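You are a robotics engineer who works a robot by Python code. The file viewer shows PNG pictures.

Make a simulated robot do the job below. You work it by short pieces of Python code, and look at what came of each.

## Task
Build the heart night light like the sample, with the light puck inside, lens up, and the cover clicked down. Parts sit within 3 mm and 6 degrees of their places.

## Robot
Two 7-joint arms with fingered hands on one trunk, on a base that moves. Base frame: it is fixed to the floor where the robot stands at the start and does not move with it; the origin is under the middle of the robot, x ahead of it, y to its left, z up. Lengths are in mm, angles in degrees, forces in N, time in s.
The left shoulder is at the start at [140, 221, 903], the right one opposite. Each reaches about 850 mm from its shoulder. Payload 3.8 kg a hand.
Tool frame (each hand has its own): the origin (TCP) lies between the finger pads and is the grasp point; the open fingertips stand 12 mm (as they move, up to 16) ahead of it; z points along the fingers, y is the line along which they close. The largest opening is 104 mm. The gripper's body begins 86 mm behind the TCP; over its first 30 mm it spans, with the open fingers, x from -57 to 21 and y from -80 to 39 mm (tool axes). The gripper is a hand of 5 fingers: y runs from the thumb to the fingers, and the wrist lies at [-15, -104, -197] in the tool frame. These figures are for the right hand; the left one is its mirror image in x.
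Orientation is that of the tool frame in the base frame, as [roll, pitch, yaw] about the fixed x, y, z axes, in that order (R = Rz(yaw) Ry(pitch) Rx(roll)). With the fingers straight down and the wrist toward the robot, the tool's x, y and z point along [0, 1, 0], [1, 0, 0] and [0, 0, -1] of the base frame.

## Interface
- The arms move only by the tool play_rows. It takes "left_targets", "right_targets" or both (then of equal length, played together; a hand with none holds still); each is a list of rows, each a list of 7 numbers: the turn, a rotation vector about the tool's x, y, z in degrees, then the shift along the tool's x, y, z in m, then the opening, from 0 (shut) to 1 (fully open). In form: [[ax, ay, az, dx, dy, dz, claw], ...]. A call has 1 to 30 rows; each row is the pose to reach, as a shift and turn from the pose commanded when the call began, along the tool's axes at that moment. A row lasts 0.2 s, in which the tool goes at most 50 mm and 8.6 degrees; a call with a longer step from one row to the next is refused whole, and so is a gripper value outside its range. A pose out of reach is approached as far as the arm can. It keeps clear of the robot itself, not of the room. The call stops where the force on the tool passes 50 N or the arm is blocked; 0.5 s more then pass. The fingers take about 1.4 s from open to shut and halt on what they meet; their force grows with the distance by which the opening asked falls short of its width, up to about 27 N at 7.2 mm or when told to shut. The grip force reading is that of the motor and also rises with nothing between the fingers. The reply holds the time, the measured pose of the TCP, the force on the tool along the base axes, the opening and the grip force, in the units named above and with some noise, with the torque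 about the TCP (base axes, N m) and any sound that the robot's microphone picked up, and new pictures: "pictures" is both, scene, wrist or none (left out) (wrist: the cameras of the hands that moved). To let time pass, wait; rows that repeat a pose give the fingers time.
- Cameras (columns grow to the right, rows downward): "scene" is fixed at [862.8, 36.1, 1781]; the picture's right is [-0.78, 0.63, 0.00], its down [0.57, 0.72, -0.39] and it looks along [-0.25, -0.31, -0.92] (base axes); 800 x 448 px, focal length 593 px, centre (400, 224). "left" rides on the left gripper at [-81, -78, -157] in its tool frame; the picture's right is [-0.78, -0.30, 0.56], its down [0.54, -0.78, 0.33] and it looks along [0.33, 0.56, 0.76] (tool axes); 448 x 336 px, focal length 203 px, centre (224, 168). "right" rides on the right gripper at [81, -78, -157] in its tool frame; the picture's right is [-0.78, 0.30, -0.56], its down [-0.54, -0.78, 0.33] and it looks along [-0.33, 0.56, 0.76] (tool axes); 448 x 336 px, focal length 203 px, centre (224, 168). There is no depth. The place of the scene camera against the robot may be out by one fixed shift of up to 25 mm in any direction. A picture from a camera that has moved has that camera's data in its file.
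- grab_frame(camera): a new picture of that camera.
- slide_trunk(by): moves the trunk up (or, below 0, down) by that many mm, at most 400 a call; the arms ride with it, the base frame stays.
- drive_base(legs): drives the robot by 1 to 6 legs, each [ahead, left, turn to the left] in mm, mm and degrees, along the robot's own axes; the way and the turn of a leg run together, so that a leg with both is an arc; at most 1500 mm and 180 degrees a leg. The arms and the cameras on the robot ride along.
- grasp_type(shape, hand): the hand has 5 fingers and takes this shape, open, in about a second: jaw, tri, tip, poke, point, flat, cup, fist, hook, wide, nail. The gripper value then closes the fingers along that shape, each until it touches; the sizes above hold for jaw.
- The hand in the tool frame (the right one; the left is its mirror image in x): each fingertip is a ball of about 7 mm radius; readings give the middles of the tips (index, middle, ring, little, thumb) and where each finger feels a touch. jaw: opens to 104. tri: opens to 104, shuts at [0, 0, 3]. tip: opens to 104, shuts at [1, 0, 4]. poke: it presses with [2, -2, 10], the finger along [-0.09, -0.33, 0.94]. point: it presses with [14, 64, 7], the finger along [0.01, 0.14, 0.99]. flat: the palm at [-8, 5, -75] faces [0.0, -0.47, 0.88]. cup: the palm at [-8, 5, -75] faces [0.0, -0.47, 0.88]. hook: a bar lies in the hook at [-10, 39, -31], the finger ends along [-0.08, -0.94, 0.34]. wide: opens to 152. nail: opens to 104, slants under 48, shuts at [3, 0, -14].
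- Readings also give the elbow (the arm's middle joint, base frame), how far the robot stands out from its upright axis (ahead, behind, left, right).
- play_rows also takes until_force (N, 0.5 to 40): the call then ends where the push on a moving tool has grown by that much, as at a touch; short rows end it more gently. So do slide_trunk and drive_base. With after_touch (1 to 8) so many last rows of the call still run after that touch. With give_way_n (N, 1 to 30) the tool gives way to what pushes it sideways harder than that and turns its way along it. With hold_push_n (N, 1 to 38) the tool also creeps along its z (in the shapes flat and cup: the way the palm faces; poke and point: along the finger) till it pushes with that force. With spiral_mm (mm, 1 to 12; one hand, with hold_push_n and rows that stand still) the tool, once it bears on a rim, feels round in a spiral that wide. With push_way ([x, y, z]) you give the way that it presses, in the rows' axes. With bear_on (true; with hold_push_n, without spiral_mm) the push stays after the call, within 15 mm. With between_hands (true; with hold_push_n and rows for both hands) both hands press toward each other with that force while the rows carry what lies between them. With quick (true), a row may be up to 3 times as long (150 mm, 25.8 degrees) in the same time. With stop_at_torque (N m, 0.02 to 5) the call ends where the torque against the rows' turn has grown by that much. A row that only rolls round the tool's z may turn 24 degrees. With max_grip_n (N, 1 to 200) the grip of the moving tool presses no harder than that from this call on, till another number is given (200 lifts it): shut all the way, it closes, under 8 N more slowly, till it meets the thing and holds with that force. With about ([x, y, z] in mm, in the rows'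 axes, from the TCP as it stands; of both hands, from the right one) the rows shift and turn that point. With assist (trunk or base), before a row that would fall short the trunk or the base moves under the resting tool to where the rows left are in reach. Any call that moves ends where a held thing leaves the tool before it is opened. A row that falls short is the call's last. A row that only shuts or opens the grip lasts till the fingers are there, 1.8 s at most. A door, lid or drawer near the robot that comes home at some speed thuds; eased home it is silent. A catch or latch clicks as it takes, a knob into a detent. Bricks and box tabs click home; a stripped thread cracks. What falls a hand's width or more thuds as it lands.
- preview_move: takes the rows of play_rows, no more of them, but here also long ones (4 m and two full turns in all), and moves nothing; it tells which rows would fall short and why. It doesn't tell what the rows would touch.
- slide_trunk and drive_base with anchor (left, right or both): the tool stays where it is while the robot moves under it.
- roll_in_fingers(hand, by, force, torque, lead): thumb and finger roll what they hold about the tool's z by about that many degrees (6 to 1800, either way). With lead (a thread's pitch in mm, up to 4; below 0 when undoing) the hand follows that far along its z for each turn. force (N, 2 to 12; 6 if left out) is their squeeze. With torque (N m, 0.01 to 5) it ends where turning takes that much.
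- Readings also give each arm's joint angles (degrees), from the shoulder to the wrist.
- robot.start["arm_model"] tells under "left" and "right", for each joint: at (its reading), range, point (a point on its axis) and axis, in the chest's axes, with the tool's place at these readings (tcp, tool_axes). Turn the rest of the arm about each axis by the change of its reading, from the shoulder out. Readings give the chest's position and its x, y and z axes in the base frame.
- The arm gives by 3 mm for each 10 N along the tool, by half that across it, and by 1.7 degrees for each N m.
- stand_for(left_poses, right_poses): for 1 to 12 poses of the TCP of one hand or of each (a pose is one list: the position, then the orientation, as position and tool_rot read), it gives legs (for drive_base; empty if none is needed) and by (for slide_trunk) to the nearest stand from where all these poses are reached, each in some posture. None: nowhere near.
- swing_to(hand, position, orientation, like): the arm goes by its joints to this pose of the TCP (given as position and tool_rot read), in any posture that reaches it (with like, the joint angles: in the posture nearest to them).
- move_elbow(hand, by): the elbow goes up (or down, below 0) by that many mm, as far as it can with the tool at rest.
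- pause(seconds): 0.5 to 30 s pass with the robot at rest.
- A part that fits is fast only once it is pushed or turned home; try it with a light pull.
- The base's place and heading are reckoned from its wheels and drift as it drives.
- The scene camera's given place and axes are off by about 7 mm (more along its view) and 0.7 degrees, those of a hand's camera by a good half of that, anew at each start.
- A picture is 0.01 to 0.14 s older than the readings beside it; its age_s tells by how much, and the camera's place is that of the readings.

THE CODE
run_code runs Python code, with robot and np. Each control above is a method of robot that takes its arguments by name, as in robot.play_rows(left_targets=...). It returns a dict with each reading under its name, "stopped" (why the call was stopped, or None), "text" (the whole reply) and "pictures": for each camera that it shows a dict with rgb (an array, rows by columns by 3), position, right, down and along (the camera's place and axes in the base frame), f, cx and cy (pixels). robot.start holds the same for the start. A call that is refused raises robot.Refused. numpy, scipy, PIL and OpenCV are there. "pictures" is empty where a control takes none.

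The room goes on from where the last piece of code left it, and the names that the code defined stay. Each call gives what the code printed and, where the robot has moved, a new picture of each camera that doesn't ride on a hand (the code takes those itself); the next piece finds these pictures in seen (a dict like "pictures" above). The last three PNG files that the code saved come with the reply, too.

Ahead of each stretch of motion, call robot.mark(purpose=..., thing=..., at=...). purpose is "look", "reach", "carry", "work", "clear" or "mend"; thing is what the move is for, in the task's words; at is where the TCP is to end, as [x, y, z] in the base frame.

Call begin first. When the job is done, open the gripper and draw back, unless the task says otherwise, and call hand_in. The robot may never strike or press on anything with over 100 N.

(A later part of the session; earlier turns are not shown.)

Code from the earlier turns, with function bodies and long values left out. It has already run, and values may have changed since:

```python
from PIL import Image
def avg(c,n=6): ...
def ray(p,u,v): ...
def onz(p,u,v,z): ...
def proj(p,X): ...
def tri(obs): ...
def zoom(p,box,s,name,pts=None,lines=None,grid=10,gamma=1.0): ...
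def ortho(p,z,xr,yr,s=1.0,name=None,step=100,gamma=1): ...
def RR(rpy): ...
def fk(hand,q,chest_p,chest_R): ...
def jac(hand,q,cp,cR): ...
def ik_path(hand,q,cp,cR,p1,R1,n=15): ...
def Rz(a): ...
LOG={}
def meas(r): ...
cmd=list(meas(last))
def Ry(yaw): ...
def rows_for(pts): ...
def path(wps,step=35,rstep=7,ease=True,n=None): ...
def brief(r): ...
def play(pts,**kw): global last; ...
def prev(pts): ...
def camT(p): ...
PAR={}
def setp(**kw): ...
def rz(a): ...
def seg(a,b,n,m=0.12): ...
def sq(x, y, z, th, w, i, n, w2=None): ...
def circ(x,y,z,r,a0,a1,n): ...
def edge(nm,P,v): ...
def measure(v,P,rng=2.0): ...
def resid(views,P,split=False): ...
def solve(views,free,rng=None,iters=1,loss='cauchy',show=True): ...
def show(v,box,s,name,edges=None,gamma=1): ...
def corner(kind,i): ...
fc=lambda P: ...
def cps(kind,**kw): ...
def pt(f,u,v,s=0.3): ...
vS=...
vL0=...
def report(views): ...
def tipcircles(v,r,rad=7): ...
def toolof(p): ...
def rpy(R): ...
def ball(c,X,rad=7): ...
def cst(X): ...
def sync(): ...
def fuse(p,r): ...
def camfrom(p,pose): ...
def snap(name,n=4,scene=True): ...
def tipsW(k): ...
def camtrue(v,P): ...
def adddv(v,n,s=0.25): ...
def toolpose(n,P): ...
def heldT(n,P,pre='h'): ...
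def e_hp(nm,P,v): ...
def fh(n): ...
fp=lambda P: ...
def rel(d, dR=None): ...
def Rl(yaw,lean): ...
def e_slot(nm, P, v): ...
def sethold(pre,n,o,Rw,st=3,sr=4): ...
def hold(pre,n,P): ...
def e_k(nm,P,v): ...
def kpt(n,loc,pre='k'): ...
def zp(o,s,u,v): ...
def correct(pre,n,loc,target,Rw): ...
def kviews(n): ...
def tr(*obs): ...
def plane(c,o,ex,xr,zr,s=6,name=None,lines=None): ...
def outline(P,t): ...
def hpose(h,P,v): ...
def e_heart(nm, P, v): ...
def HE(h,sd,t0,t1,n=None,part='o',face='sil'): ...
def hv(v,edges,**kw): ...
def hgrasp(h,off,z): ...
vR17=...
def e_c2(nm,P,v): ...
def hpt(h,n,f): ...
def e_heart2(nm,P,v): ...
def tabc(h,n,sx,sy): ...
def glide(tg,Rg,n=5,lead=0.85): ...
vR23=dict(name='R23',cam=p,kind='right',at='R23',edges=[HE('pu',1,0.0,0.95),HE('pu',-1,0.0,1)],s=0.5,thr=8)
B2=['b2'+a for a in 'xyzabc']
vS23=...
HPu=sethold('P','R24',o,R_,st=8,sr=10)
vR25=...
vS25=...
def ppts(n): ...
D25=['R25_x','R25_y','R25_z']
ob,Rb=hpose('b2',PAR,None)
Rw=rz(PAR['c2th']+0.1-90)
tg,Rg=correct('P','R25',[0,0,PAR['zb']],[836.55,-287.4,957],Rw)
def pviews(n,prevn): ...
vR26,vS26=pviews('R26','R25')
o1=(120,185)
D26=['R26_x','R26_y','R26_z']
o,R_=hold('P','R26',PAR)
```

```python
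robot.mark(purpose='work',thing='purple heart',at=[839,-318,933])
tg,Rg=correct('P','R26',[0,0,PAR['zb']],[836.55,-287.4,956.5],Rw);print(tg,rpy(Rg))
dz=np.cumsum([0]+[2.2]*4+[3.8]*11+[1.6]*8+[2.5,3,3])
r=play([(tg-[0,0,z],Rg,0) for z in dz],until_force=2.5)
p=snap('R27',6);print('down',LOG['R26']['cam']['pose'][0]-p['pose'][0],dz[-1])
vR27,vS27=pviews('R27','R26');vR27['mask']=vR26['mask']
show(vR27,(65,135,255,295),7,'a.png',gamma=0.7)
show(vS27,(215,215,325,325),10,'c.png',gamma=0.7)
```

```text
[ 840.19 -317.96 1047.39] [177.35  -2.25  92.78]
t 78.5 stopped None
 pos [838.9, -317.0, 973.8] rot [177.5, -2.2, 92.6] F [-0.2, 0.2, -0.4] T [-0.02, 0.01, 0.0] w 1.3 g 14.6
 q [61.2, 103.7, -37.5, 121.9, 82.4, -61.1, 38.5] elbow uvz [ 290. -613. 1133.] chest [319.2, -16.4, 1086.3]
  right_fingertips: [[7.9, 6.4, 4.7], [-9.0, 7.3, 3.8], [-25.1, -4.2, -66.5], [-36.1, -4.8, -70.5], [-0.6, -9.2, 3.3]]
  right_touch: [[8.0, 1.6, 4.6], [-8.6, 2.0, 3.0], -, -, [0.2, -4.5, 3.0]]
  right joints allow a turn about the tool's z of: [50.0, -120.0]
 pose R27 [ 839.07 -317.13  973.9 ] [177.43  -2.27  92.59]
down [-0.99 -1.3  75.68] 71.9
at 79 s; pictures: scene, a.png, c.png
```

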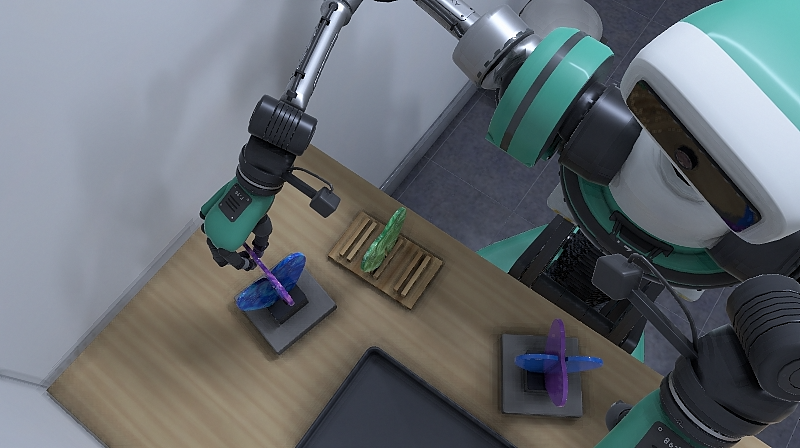

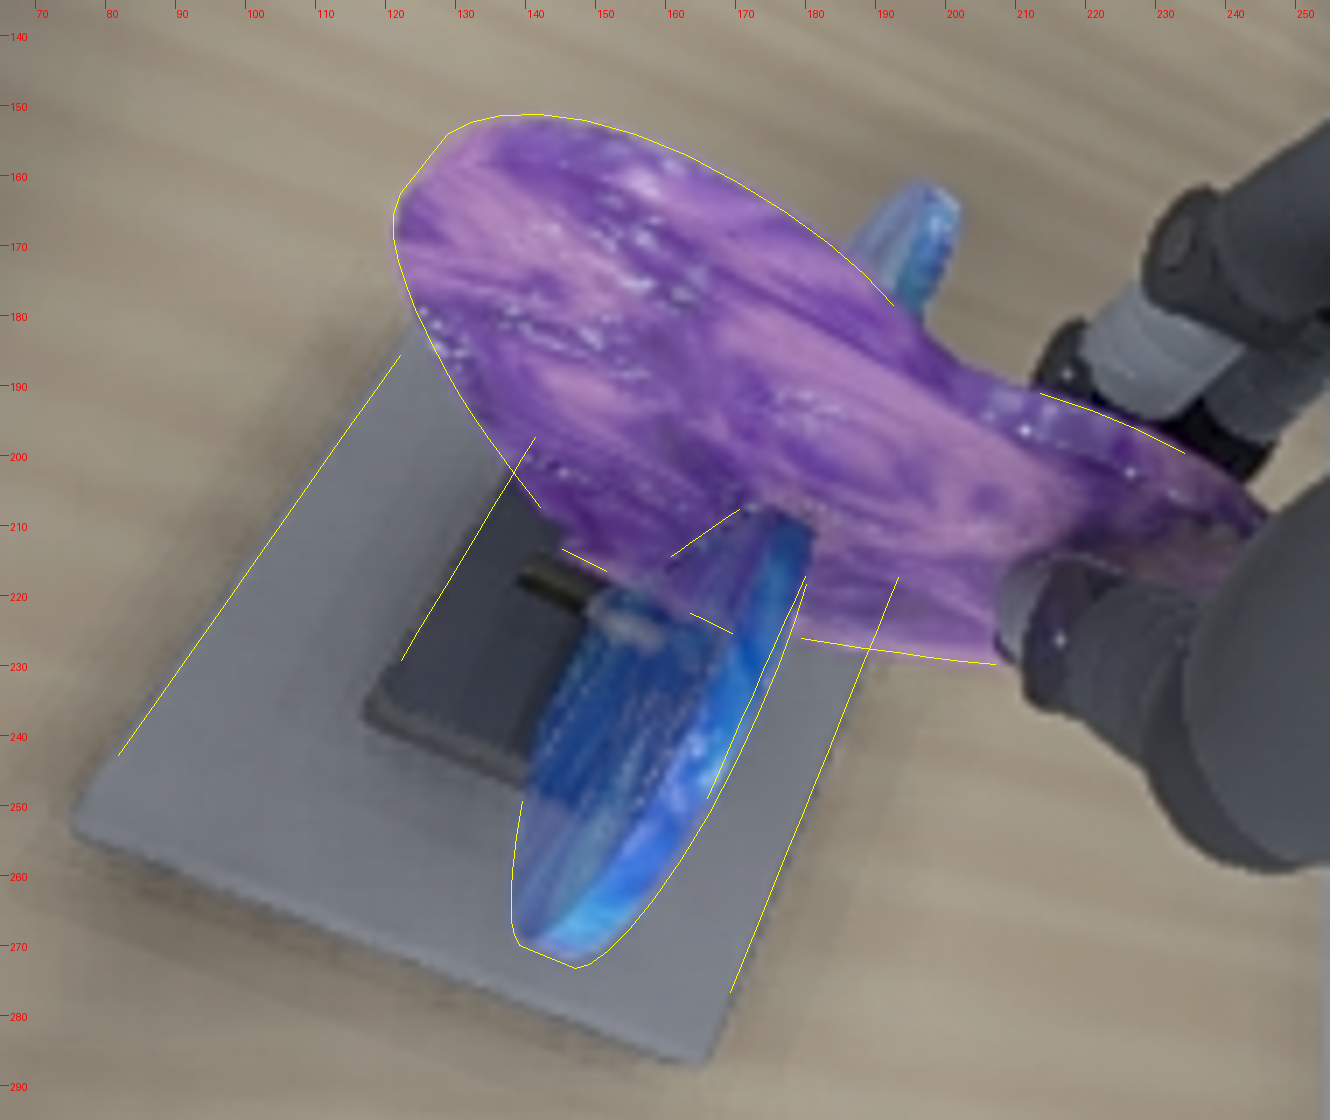

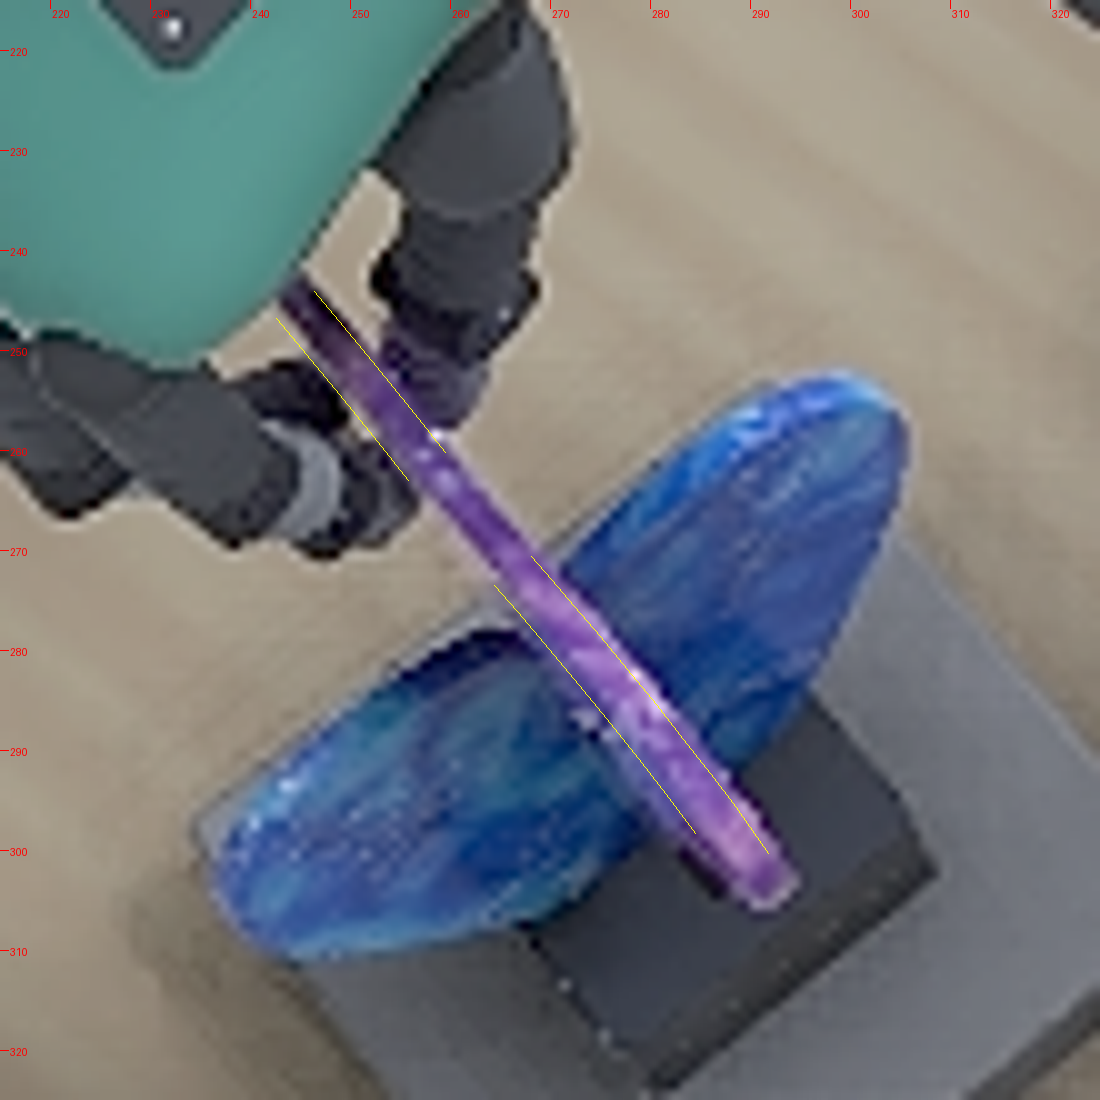

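```python
vR27['edges']=[HE('P',1,0.05,0.25),HE('P',-1,0.0,0.9),HE('P',1,0.88,1,4),HE('P',-1,9,16,4,'bot'),HE('b2',-1,0.15,0.93),('baseb',1),('base',3),('c2','covb',2)]
vR27['mask']=lambda uv:~((uv[:,0]>139)&(uv[:,0]<165)&(uv[:,1]>238)&(uv[:,1]<262)&(uv[:,0]-139<(262-uv[:,1])*3))
D27=['R27_x','R27_y','R27_z']
solve([vR27,vS27],HPu+D27,rng=1.5,iters=3);report([vR27,vS27])
o,R_=hold('P','R27',PAR);bt=o+R_[:,2]*PAR['zb'];print('bottom',bt,'slot end',o+R_[:,2]*58,rpy(R_))
```

```text
Px=26.43±0.66  Py=-5.72±0.24  Pz=93.66±0.45  Pa=-2.64±0.13  Pb=-2.17±0.45  Pc=0.03±0.16  R27_x=-0.12±0.18  R27_y=-0.71±0.16  R27_z=-0.35±0.63
R27 HPo10.050.255sil:+0.23/0.31(5); HPo-10.00.925sil:-0.13/0.37(24); HPo10.8814sil:-0.01/0.10(4); HPbot-19164sil:+0.20/0.11(4); Hb2o-10.150.9321sil:+0.17/0.32(19); baseb1:-0.21/0.36(10); base3:-0.39/0.74(11); c2covb2:-0.22/0.08(6)
SR27 HPo-10.6111-1:+0.05/0.20(11); HPo10.815-1:+0.02/0.59(5); HPo-10.68181:-0.29/0.51(8); HPo10.8151:-0.14/0.57(4)
bottom [ 836.1  -287.79  883.91] slot end [ 836.35 -287.42  938.85] [ -0.28  -0.37 -87.22]
at 79 s; pictures: none, as the robot has not moved
```

```python
p0=cmd[0].copy()+[0.2,0.3,0];Rg=rz(-0.3)@cmd[1]
dz=np.cumsum([3.6]*6+[1.4]*6+[1.9]*4+[1.2]*7)
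print(dz[-1])
r=play([(p0-[0,0,z],Rg,0) for z in dz],until_force=3)
p=snap('R28',6);print('down',LOG['R27']['cam']['pose'][0]-p['pose'][0])
vR28,vS28=pviews('R28','R27');vR28['edges']=vR27['edges']
show(vR28,(85,125,275,295),7,'a.png',gamma=0.7)
show(vS28,(215,215,325,325),10,'c.png',gamma=0.7)
```

```text
46.00000000000001
t 83.7 stopped stopped in row 23 (right hand): the force on the tool changed by as much as was asked; the commanded pose now lies on the row's line, as far along as the tool got
 pos [840.1, -318.7, 931.7] rot [177.4, -2.3, 92.6] F [0.1, -0.9, 2.1] T [-0.01, 0.0, 0.01] w 1.5 g 14.8
 q [58.4, 104.9, -42.8, 123.5, 77.5, -54.0, 41.6] elbow uvz [ 288. -614. 1132.] chest [318.9, -16.3, 1086.3]
  right_fingertips: [[7.9, 6.4, 4.7], [-9.0, 7.3, 3.8], [-25.1, -4.2, -66.5], [-36.1, -4.8, -70.5], [-0.6, -9.2, 3.3]]
  right_touch: [[8.8, 2.4, 4.0], [-8.3, 1.8, 3.2], -, -, [-0.2, -3.5, 2.8]]
  right joints allow a turn about the tool's z of: [60.0, -190.0]
  stopped in row 23 (right hand): the force on the tool changed by as much as was asked; the commanded pose now lies on the row's line, as far along as the tool got
 pose R28 [ 840.06 -318.39  931.68] [177.42  -2.34  92.59]
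down [-0.99  1.26 42.21]
at 84 s; pictures: scene, a.png, c.png
```

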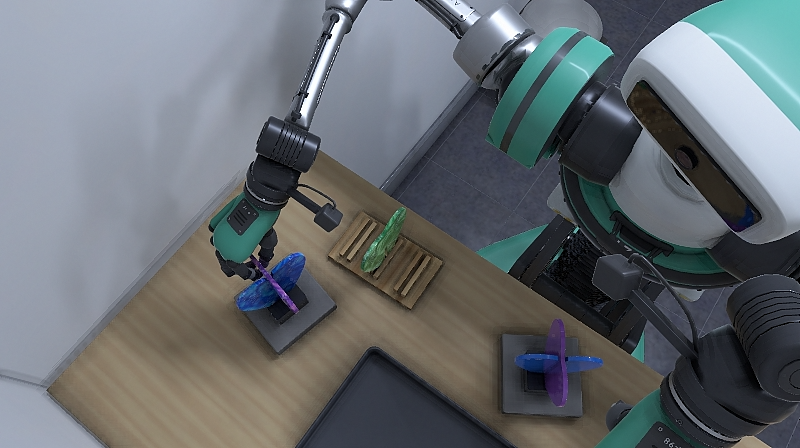

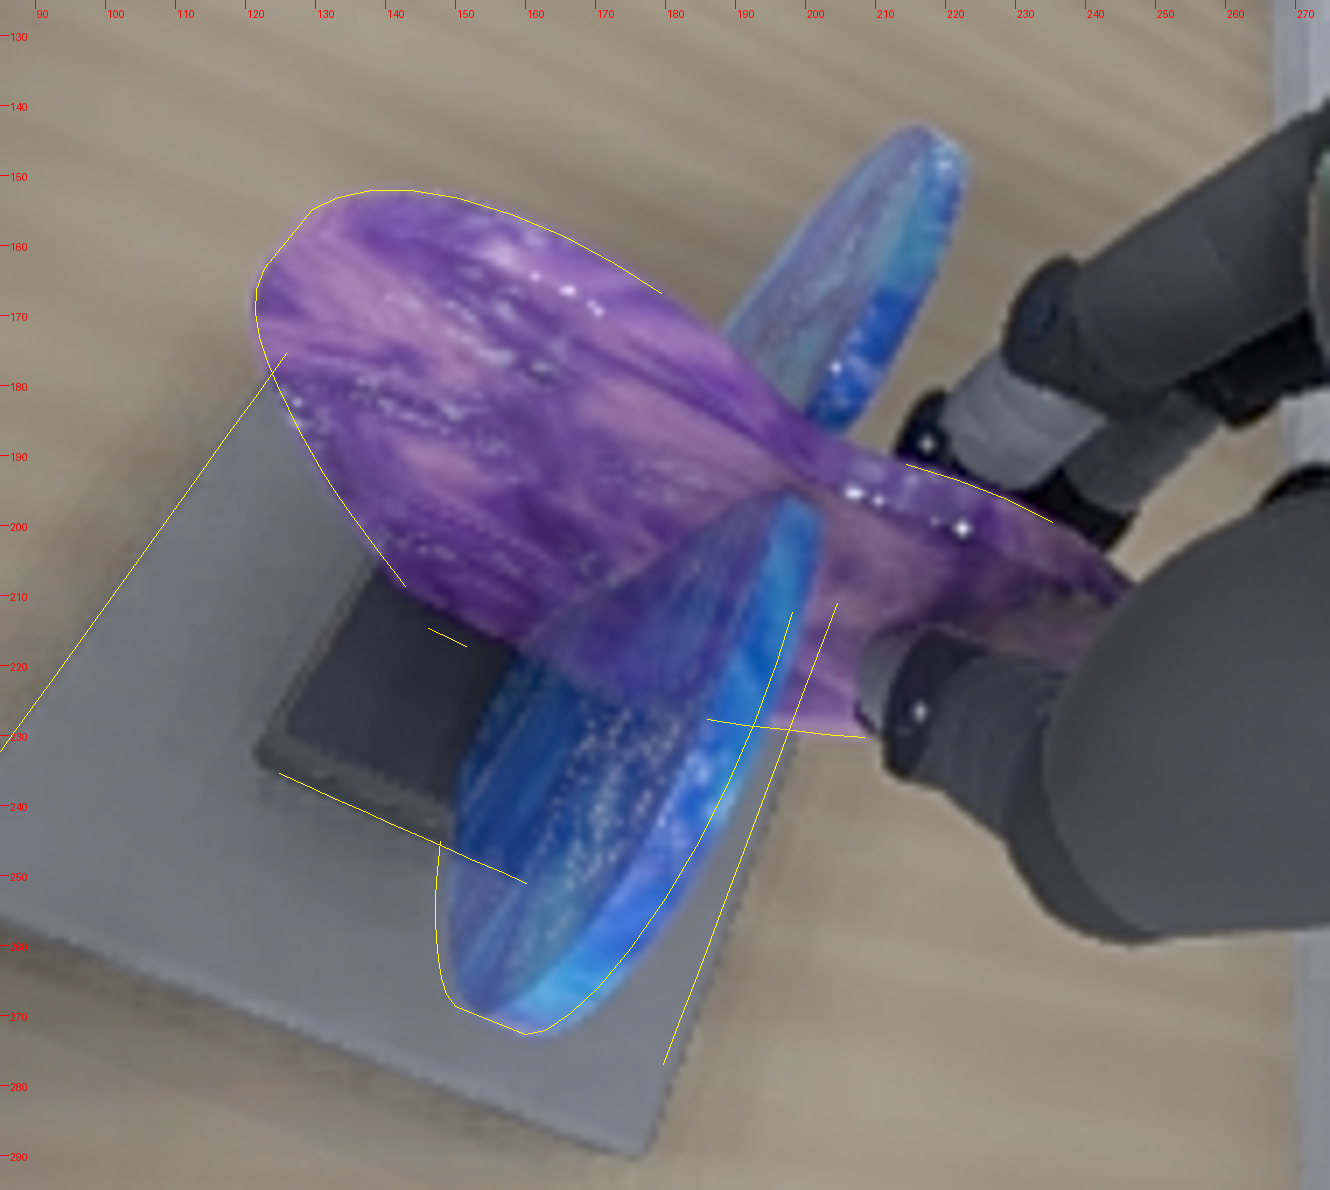

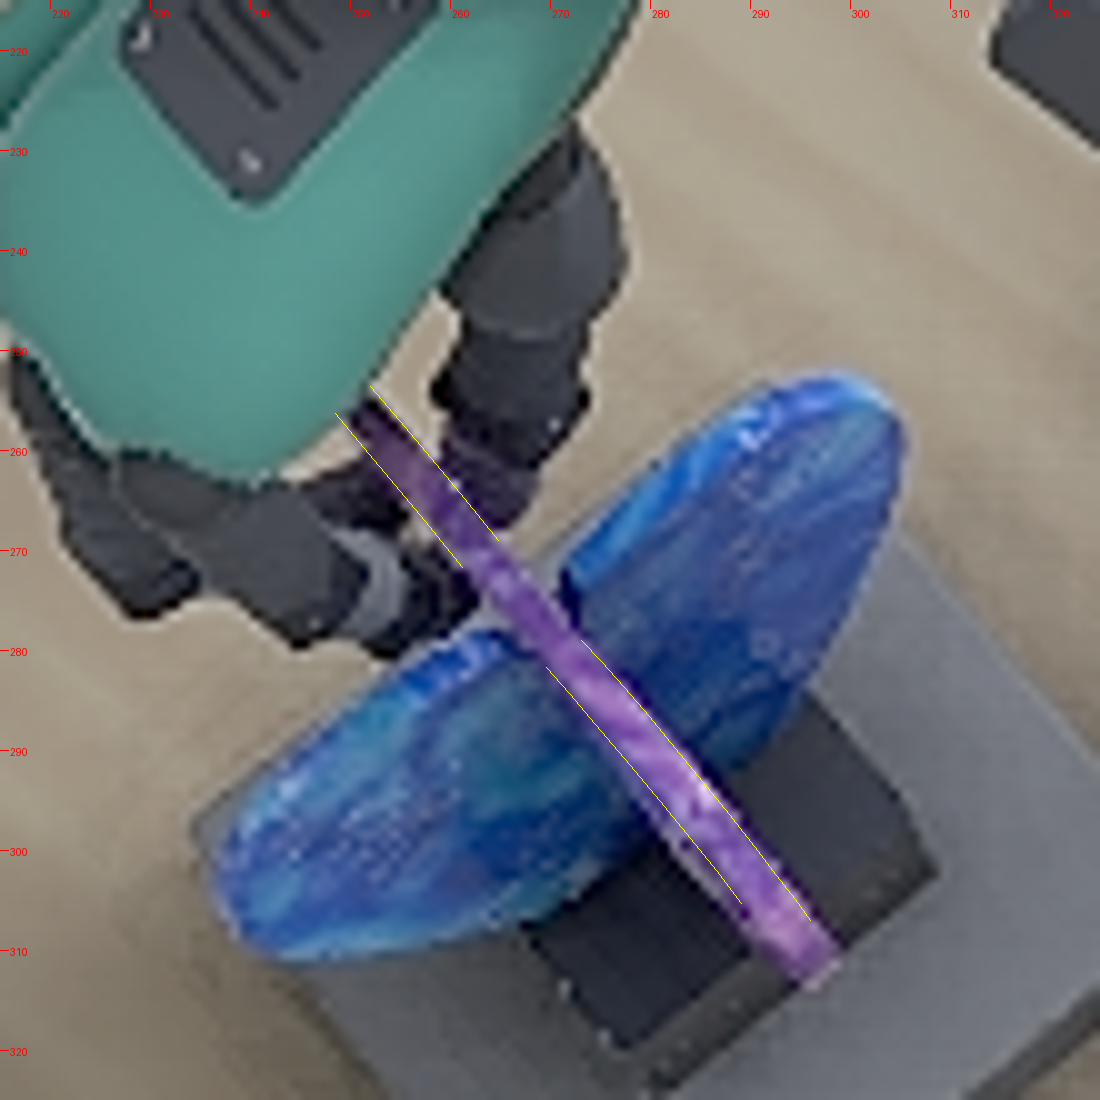

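```python
cmd[:]=LOG['R28']['cam']['pose']
p0=cmd[0].copy();Rg=cmd[1].copy()
end=np.array([800,-345,1085.])
robot.mark(purpose='clear',thing='purple heart',at=list(end))
r=play([(p0,Rg,0.25)])
P1=path([(p0+[0,-2,25],Rg,0.27),(p0+[-2,-6,58],Rg,0.35),(p0+[-16,-16,108],Ry(96),0.65),(end,Ry(100),1.0)],step=24)
prev(P1)
r=play(P1)
p=snap('R29',8)
Image.fromarray((255*(p['rgb']/255.)**0.7).astype(np.uint8)).resize((1344,1008),Image.BICUBIC).save('a.png')
zoom(LOG['R29']['scene'],(215,230,345,360),8,'c.png',gamma=0.7)
```

```text
t 85.3 stopped None
 pos [840.0, -317.0, 930.7] rot [177.4, -2.4, 92.6] F [0.2, 0.6, -0.3] T [0.02, -0.01, -0.01] w 26.8 g 0.2
 q [58.4, 104.8, -42.9, 123.5, 77.5, -53.9, 41.7] elbow uvz [ 288. -614. 1132.] chest [319.1, -16.3, 1086.3]
  right_mean force: [0.18, 0.01, 0.68]
  right_fingertips: [[9.4, 20.0, 4.0], [-9.3, 19.8, 3.7], [-24.4, -6.9, -56.2], [-36.0, -8.1, -61.9], [-0.4, -20.9, 3.6]]
  right joints allow a turn about the tool's z of: [60.0, -190.0]
every row is in reach
right fingertips at the last pose, as now bent (base frame): [[817.0, -332.0, 1082.0], [820.0, -350.0, 1082.0], [796.0, -370.0, 1142.0], [797.0, -381.0, 1148.0], [778.0, -348.0, 1083.0]]
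t 87.6 stopped None
 pos [797.2, -344.3, 1085.8] rot [-179.8, -0.1, 99.7] F [0.0, 0.1, -0.1] T [-0.01, 0.02, -0.03] w 94.8 g 0.1
 q [66.6, 103.4, -22.4, 113.9, 98.3, -80.9, 21.1] elbow uvz [ 285. -610. 1135.] chest [319.2, -16.4, 1086.3]
  right_fingertips: [[7.9, 53.1, 3.7], [-8.3, 54.8, 4.6], [-24.4, -6.9, -56.2], [-36.0, -8.1, -61.9], [-1.3, -56.5, 2.2]]
  right joints allow a turn about the tool's z of: [140.0, -80.0]
 pose R29 [ 797.45 -344.27 1085.73] [-179.72   -0.1    99.69]
at 88 s; pictures: scene, a.png, c.png
```

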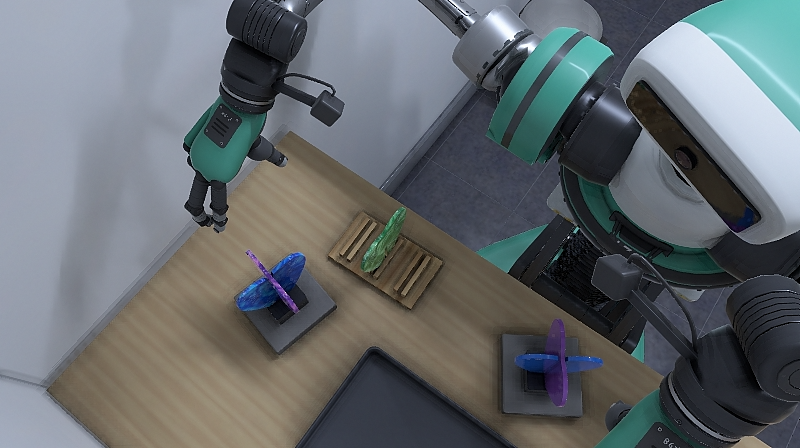

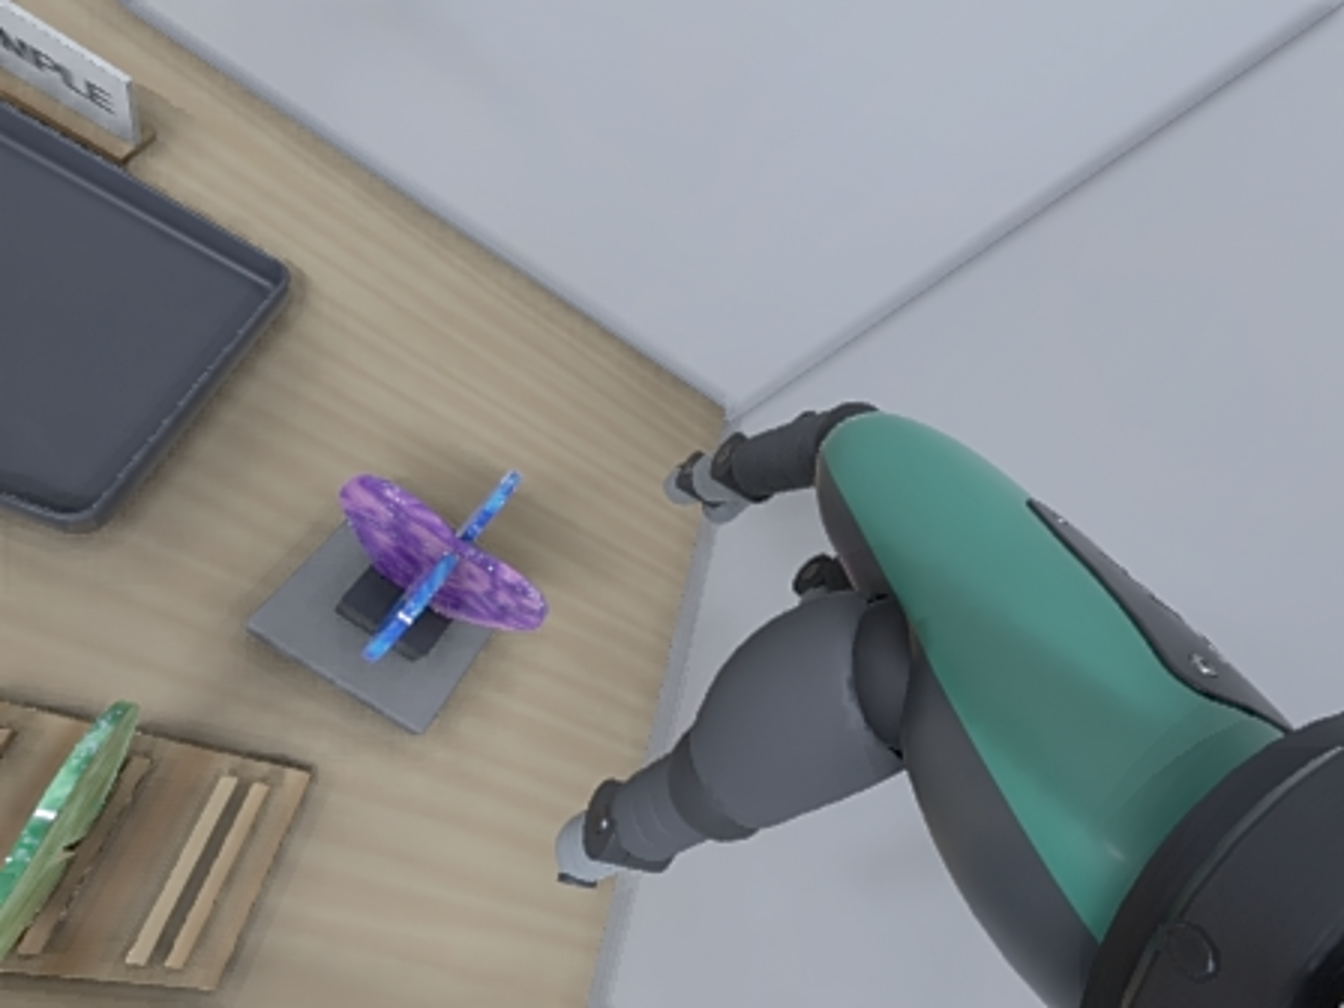

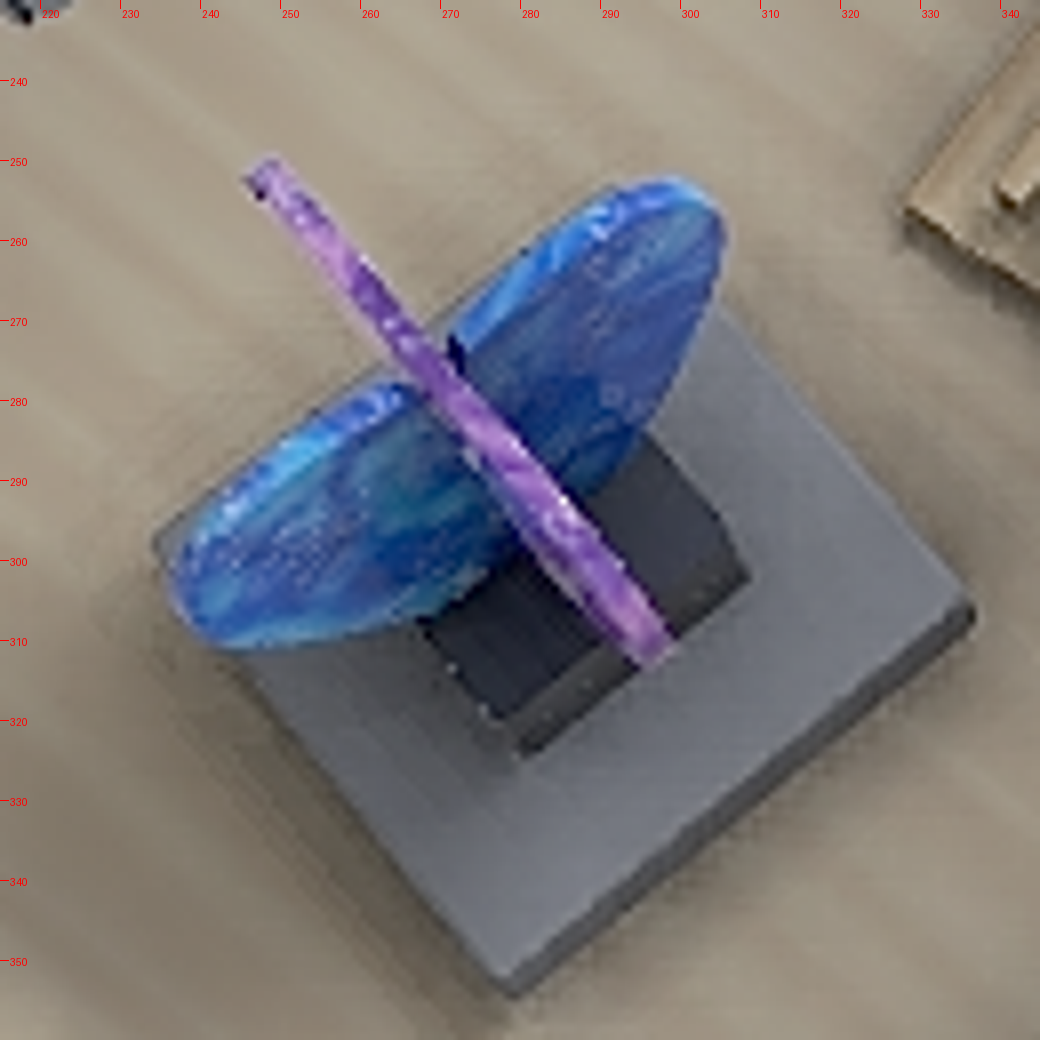

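```python
for h,c_ in(('b3',2.4),('p3',-87.6)):
    setp(**{h+'x':(836.4,3),h+'y':(-287.4,3),h+'z':(838.5,4),h+'a':(0,3),h+'b':(0,3),h+'c':(c_,3)})
B3=['b3'+a for a in 'xyzabc'];P3=['p3'+a for a in 'xyzabc']
vR29=dict(name='R29',cam=LOG['R29']['cam'],kind='right',at='R29',s=0.5,thr=8,edges=[HE('p3',1,0.15,0.92),HE('p3',-1,0.05,0.92)]+[HE('b3',sd,0.6,0.9,face=f) for sd in(1,-1) for f in(1,-1)]+[('base',1),('base',3),('c2','cov',1),('c2','cov',3),('c2','covb',2)]);adddv(vR29,'R29',1.0)
vS29=dict(name='S29',cam=LOG['R29']['scene'],kind='scene',s=0.4,thr=8,edges=[HE('b3',1,0.05,0.95),HE('b3',-1,0.05,0.95)]+[HE('p3',sd,0.62,0.97,face=f) for sd in(1,-1) for f in(1,-1)])
solve([vR29,vS29],B3+P3+['R29_x','R29_y','R29_z'],rng=2,iters=4)
show(vR29,(75,140,200,250),9,'a.png',gamma=0.7)
# sample
cs=camtrue(vS,PAR);cc=np.mean([onz(cs,*q,825) for q in[(503,334.5),(578,338.5),(583,417),(502.5,412.5)]],0);e=onz(cs,583,417,825)-onz(cs,502.5,412.5,825);a0=np.degrees(np.arctan2(e[1],e[0]));print('sample',cc,a0)
for h,c_ in(('sb',a0),('sp',a0+90)):
    setp(**{h+'x':(cc[0],3),h+'y':(cc[1],3),h+'z':(838.5,6),h+'a':(0,0.2),h+'b':(0,0.2),h+'c':(c_,2)})
E=[HE(h,sd,0.35,0.9) for h in('sb','sp') for sd in(1,-1)]
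sv=[dict(hv(vS,E),thr=8),dict(hv(vL0,E),thr=8),dict(hv(vR23,E),thr=8),dict(hv(vR17,E),thr=8)]
solve(sv,[h+a for h in('sb','sp') for a in 'xyzc'],rng=2.5,iters=4)
show(sv[0],(490,305,615,425),9,'b.png',gamma=0.7);show(sv[2],(180,35,300,150),9,'c.png',gamma=0.7)
```

```text
b3x=835.85±1.07  b3y=-288.92±0.49  b3z=835.37±0.90  b3a=-0.58±0.23  b3b=0.50±0.73  b3c=2.66±0.17  p3x=836.69±0.56  p3y=-287.50±1.31  p3z=837.95±0.85  p3a=0.16±0.28  p3b=-0.15±0.89  p3c=-87.04±0.17  R29_x=1.26±0.31  R29_y=-0.02±0.17  R29_z=0.28±0.76
sample [593.54  58.85 825.  ] 138.0731813358745
sbx=591.72±0.17  sby=60.35±0.19  sbz=837.60±0.23  sbc=138.04±0.19  spx=591.98±0.15  spy=59.40±0.22  spz=837.06±0.26  spc=227.79±0.19
at 88 s; pictures: a.png, b.png, c.png
```

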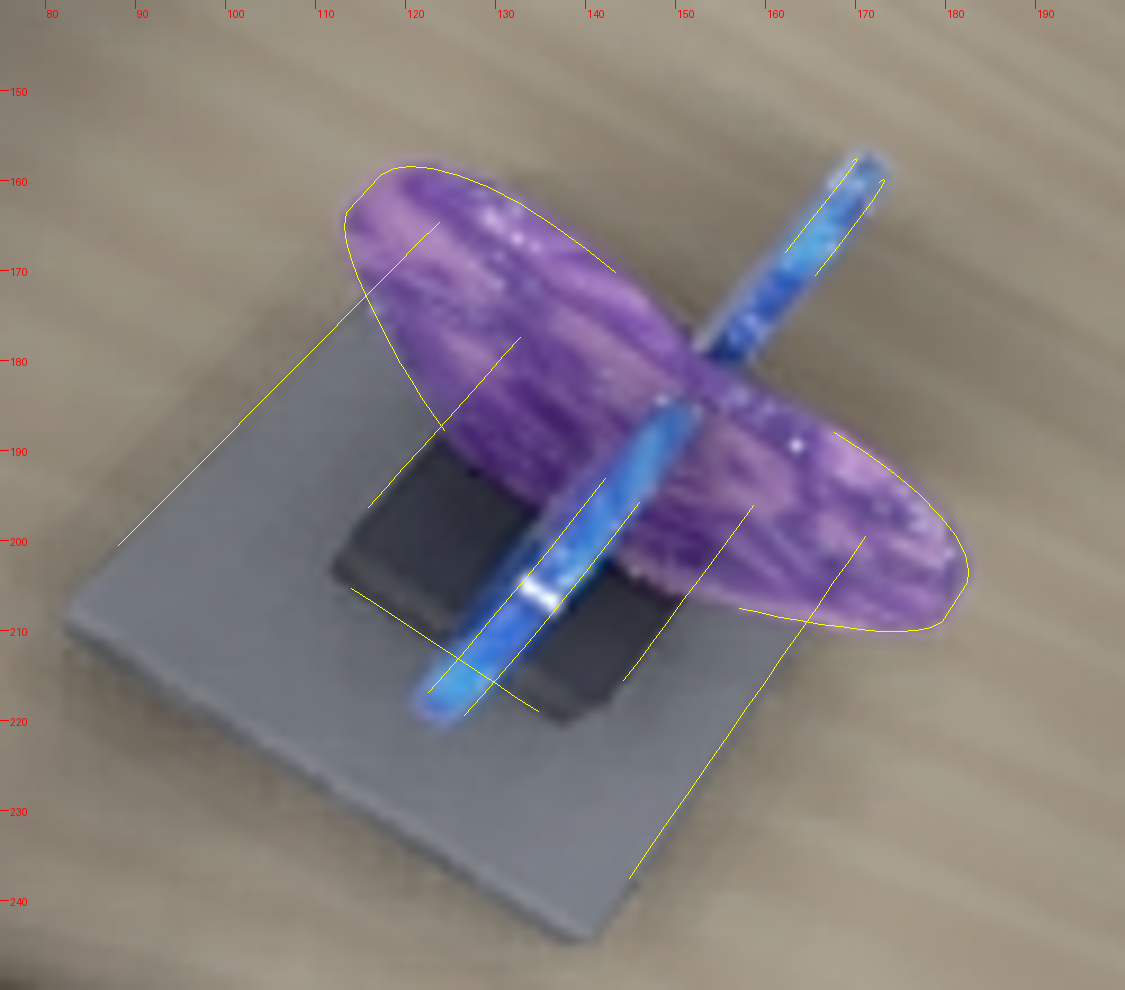

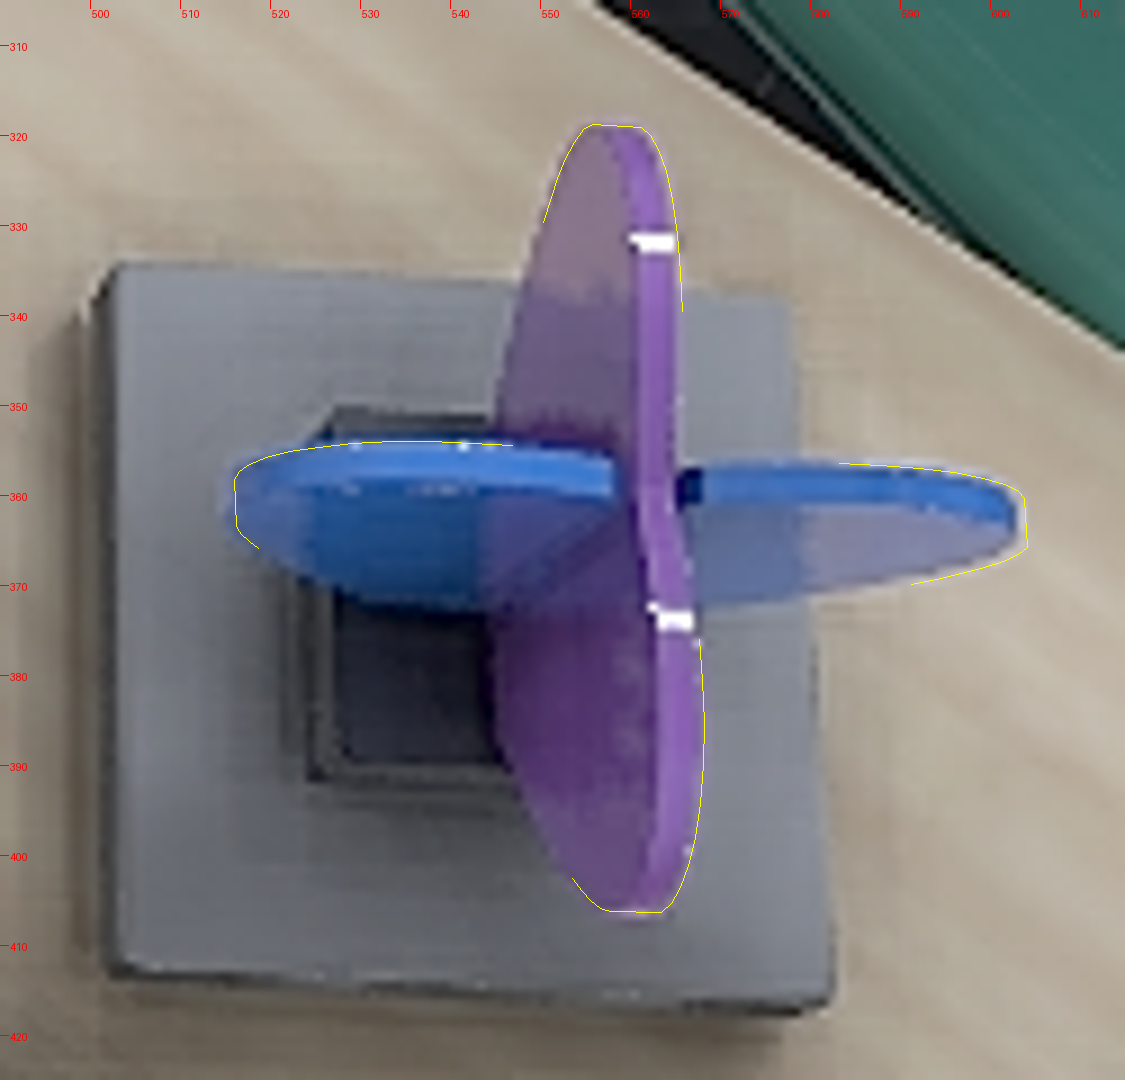

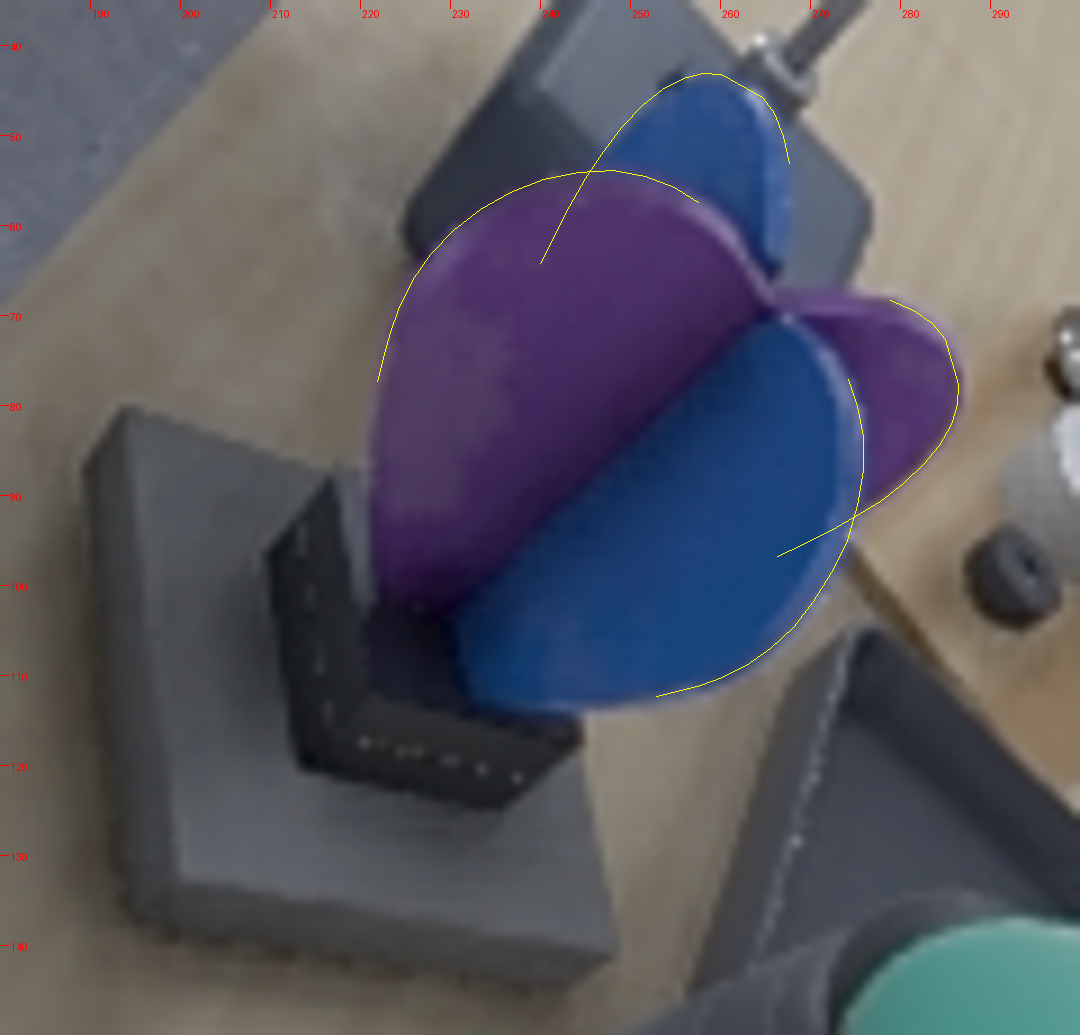

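Request:
hand_in()

```text
Handed in.
```

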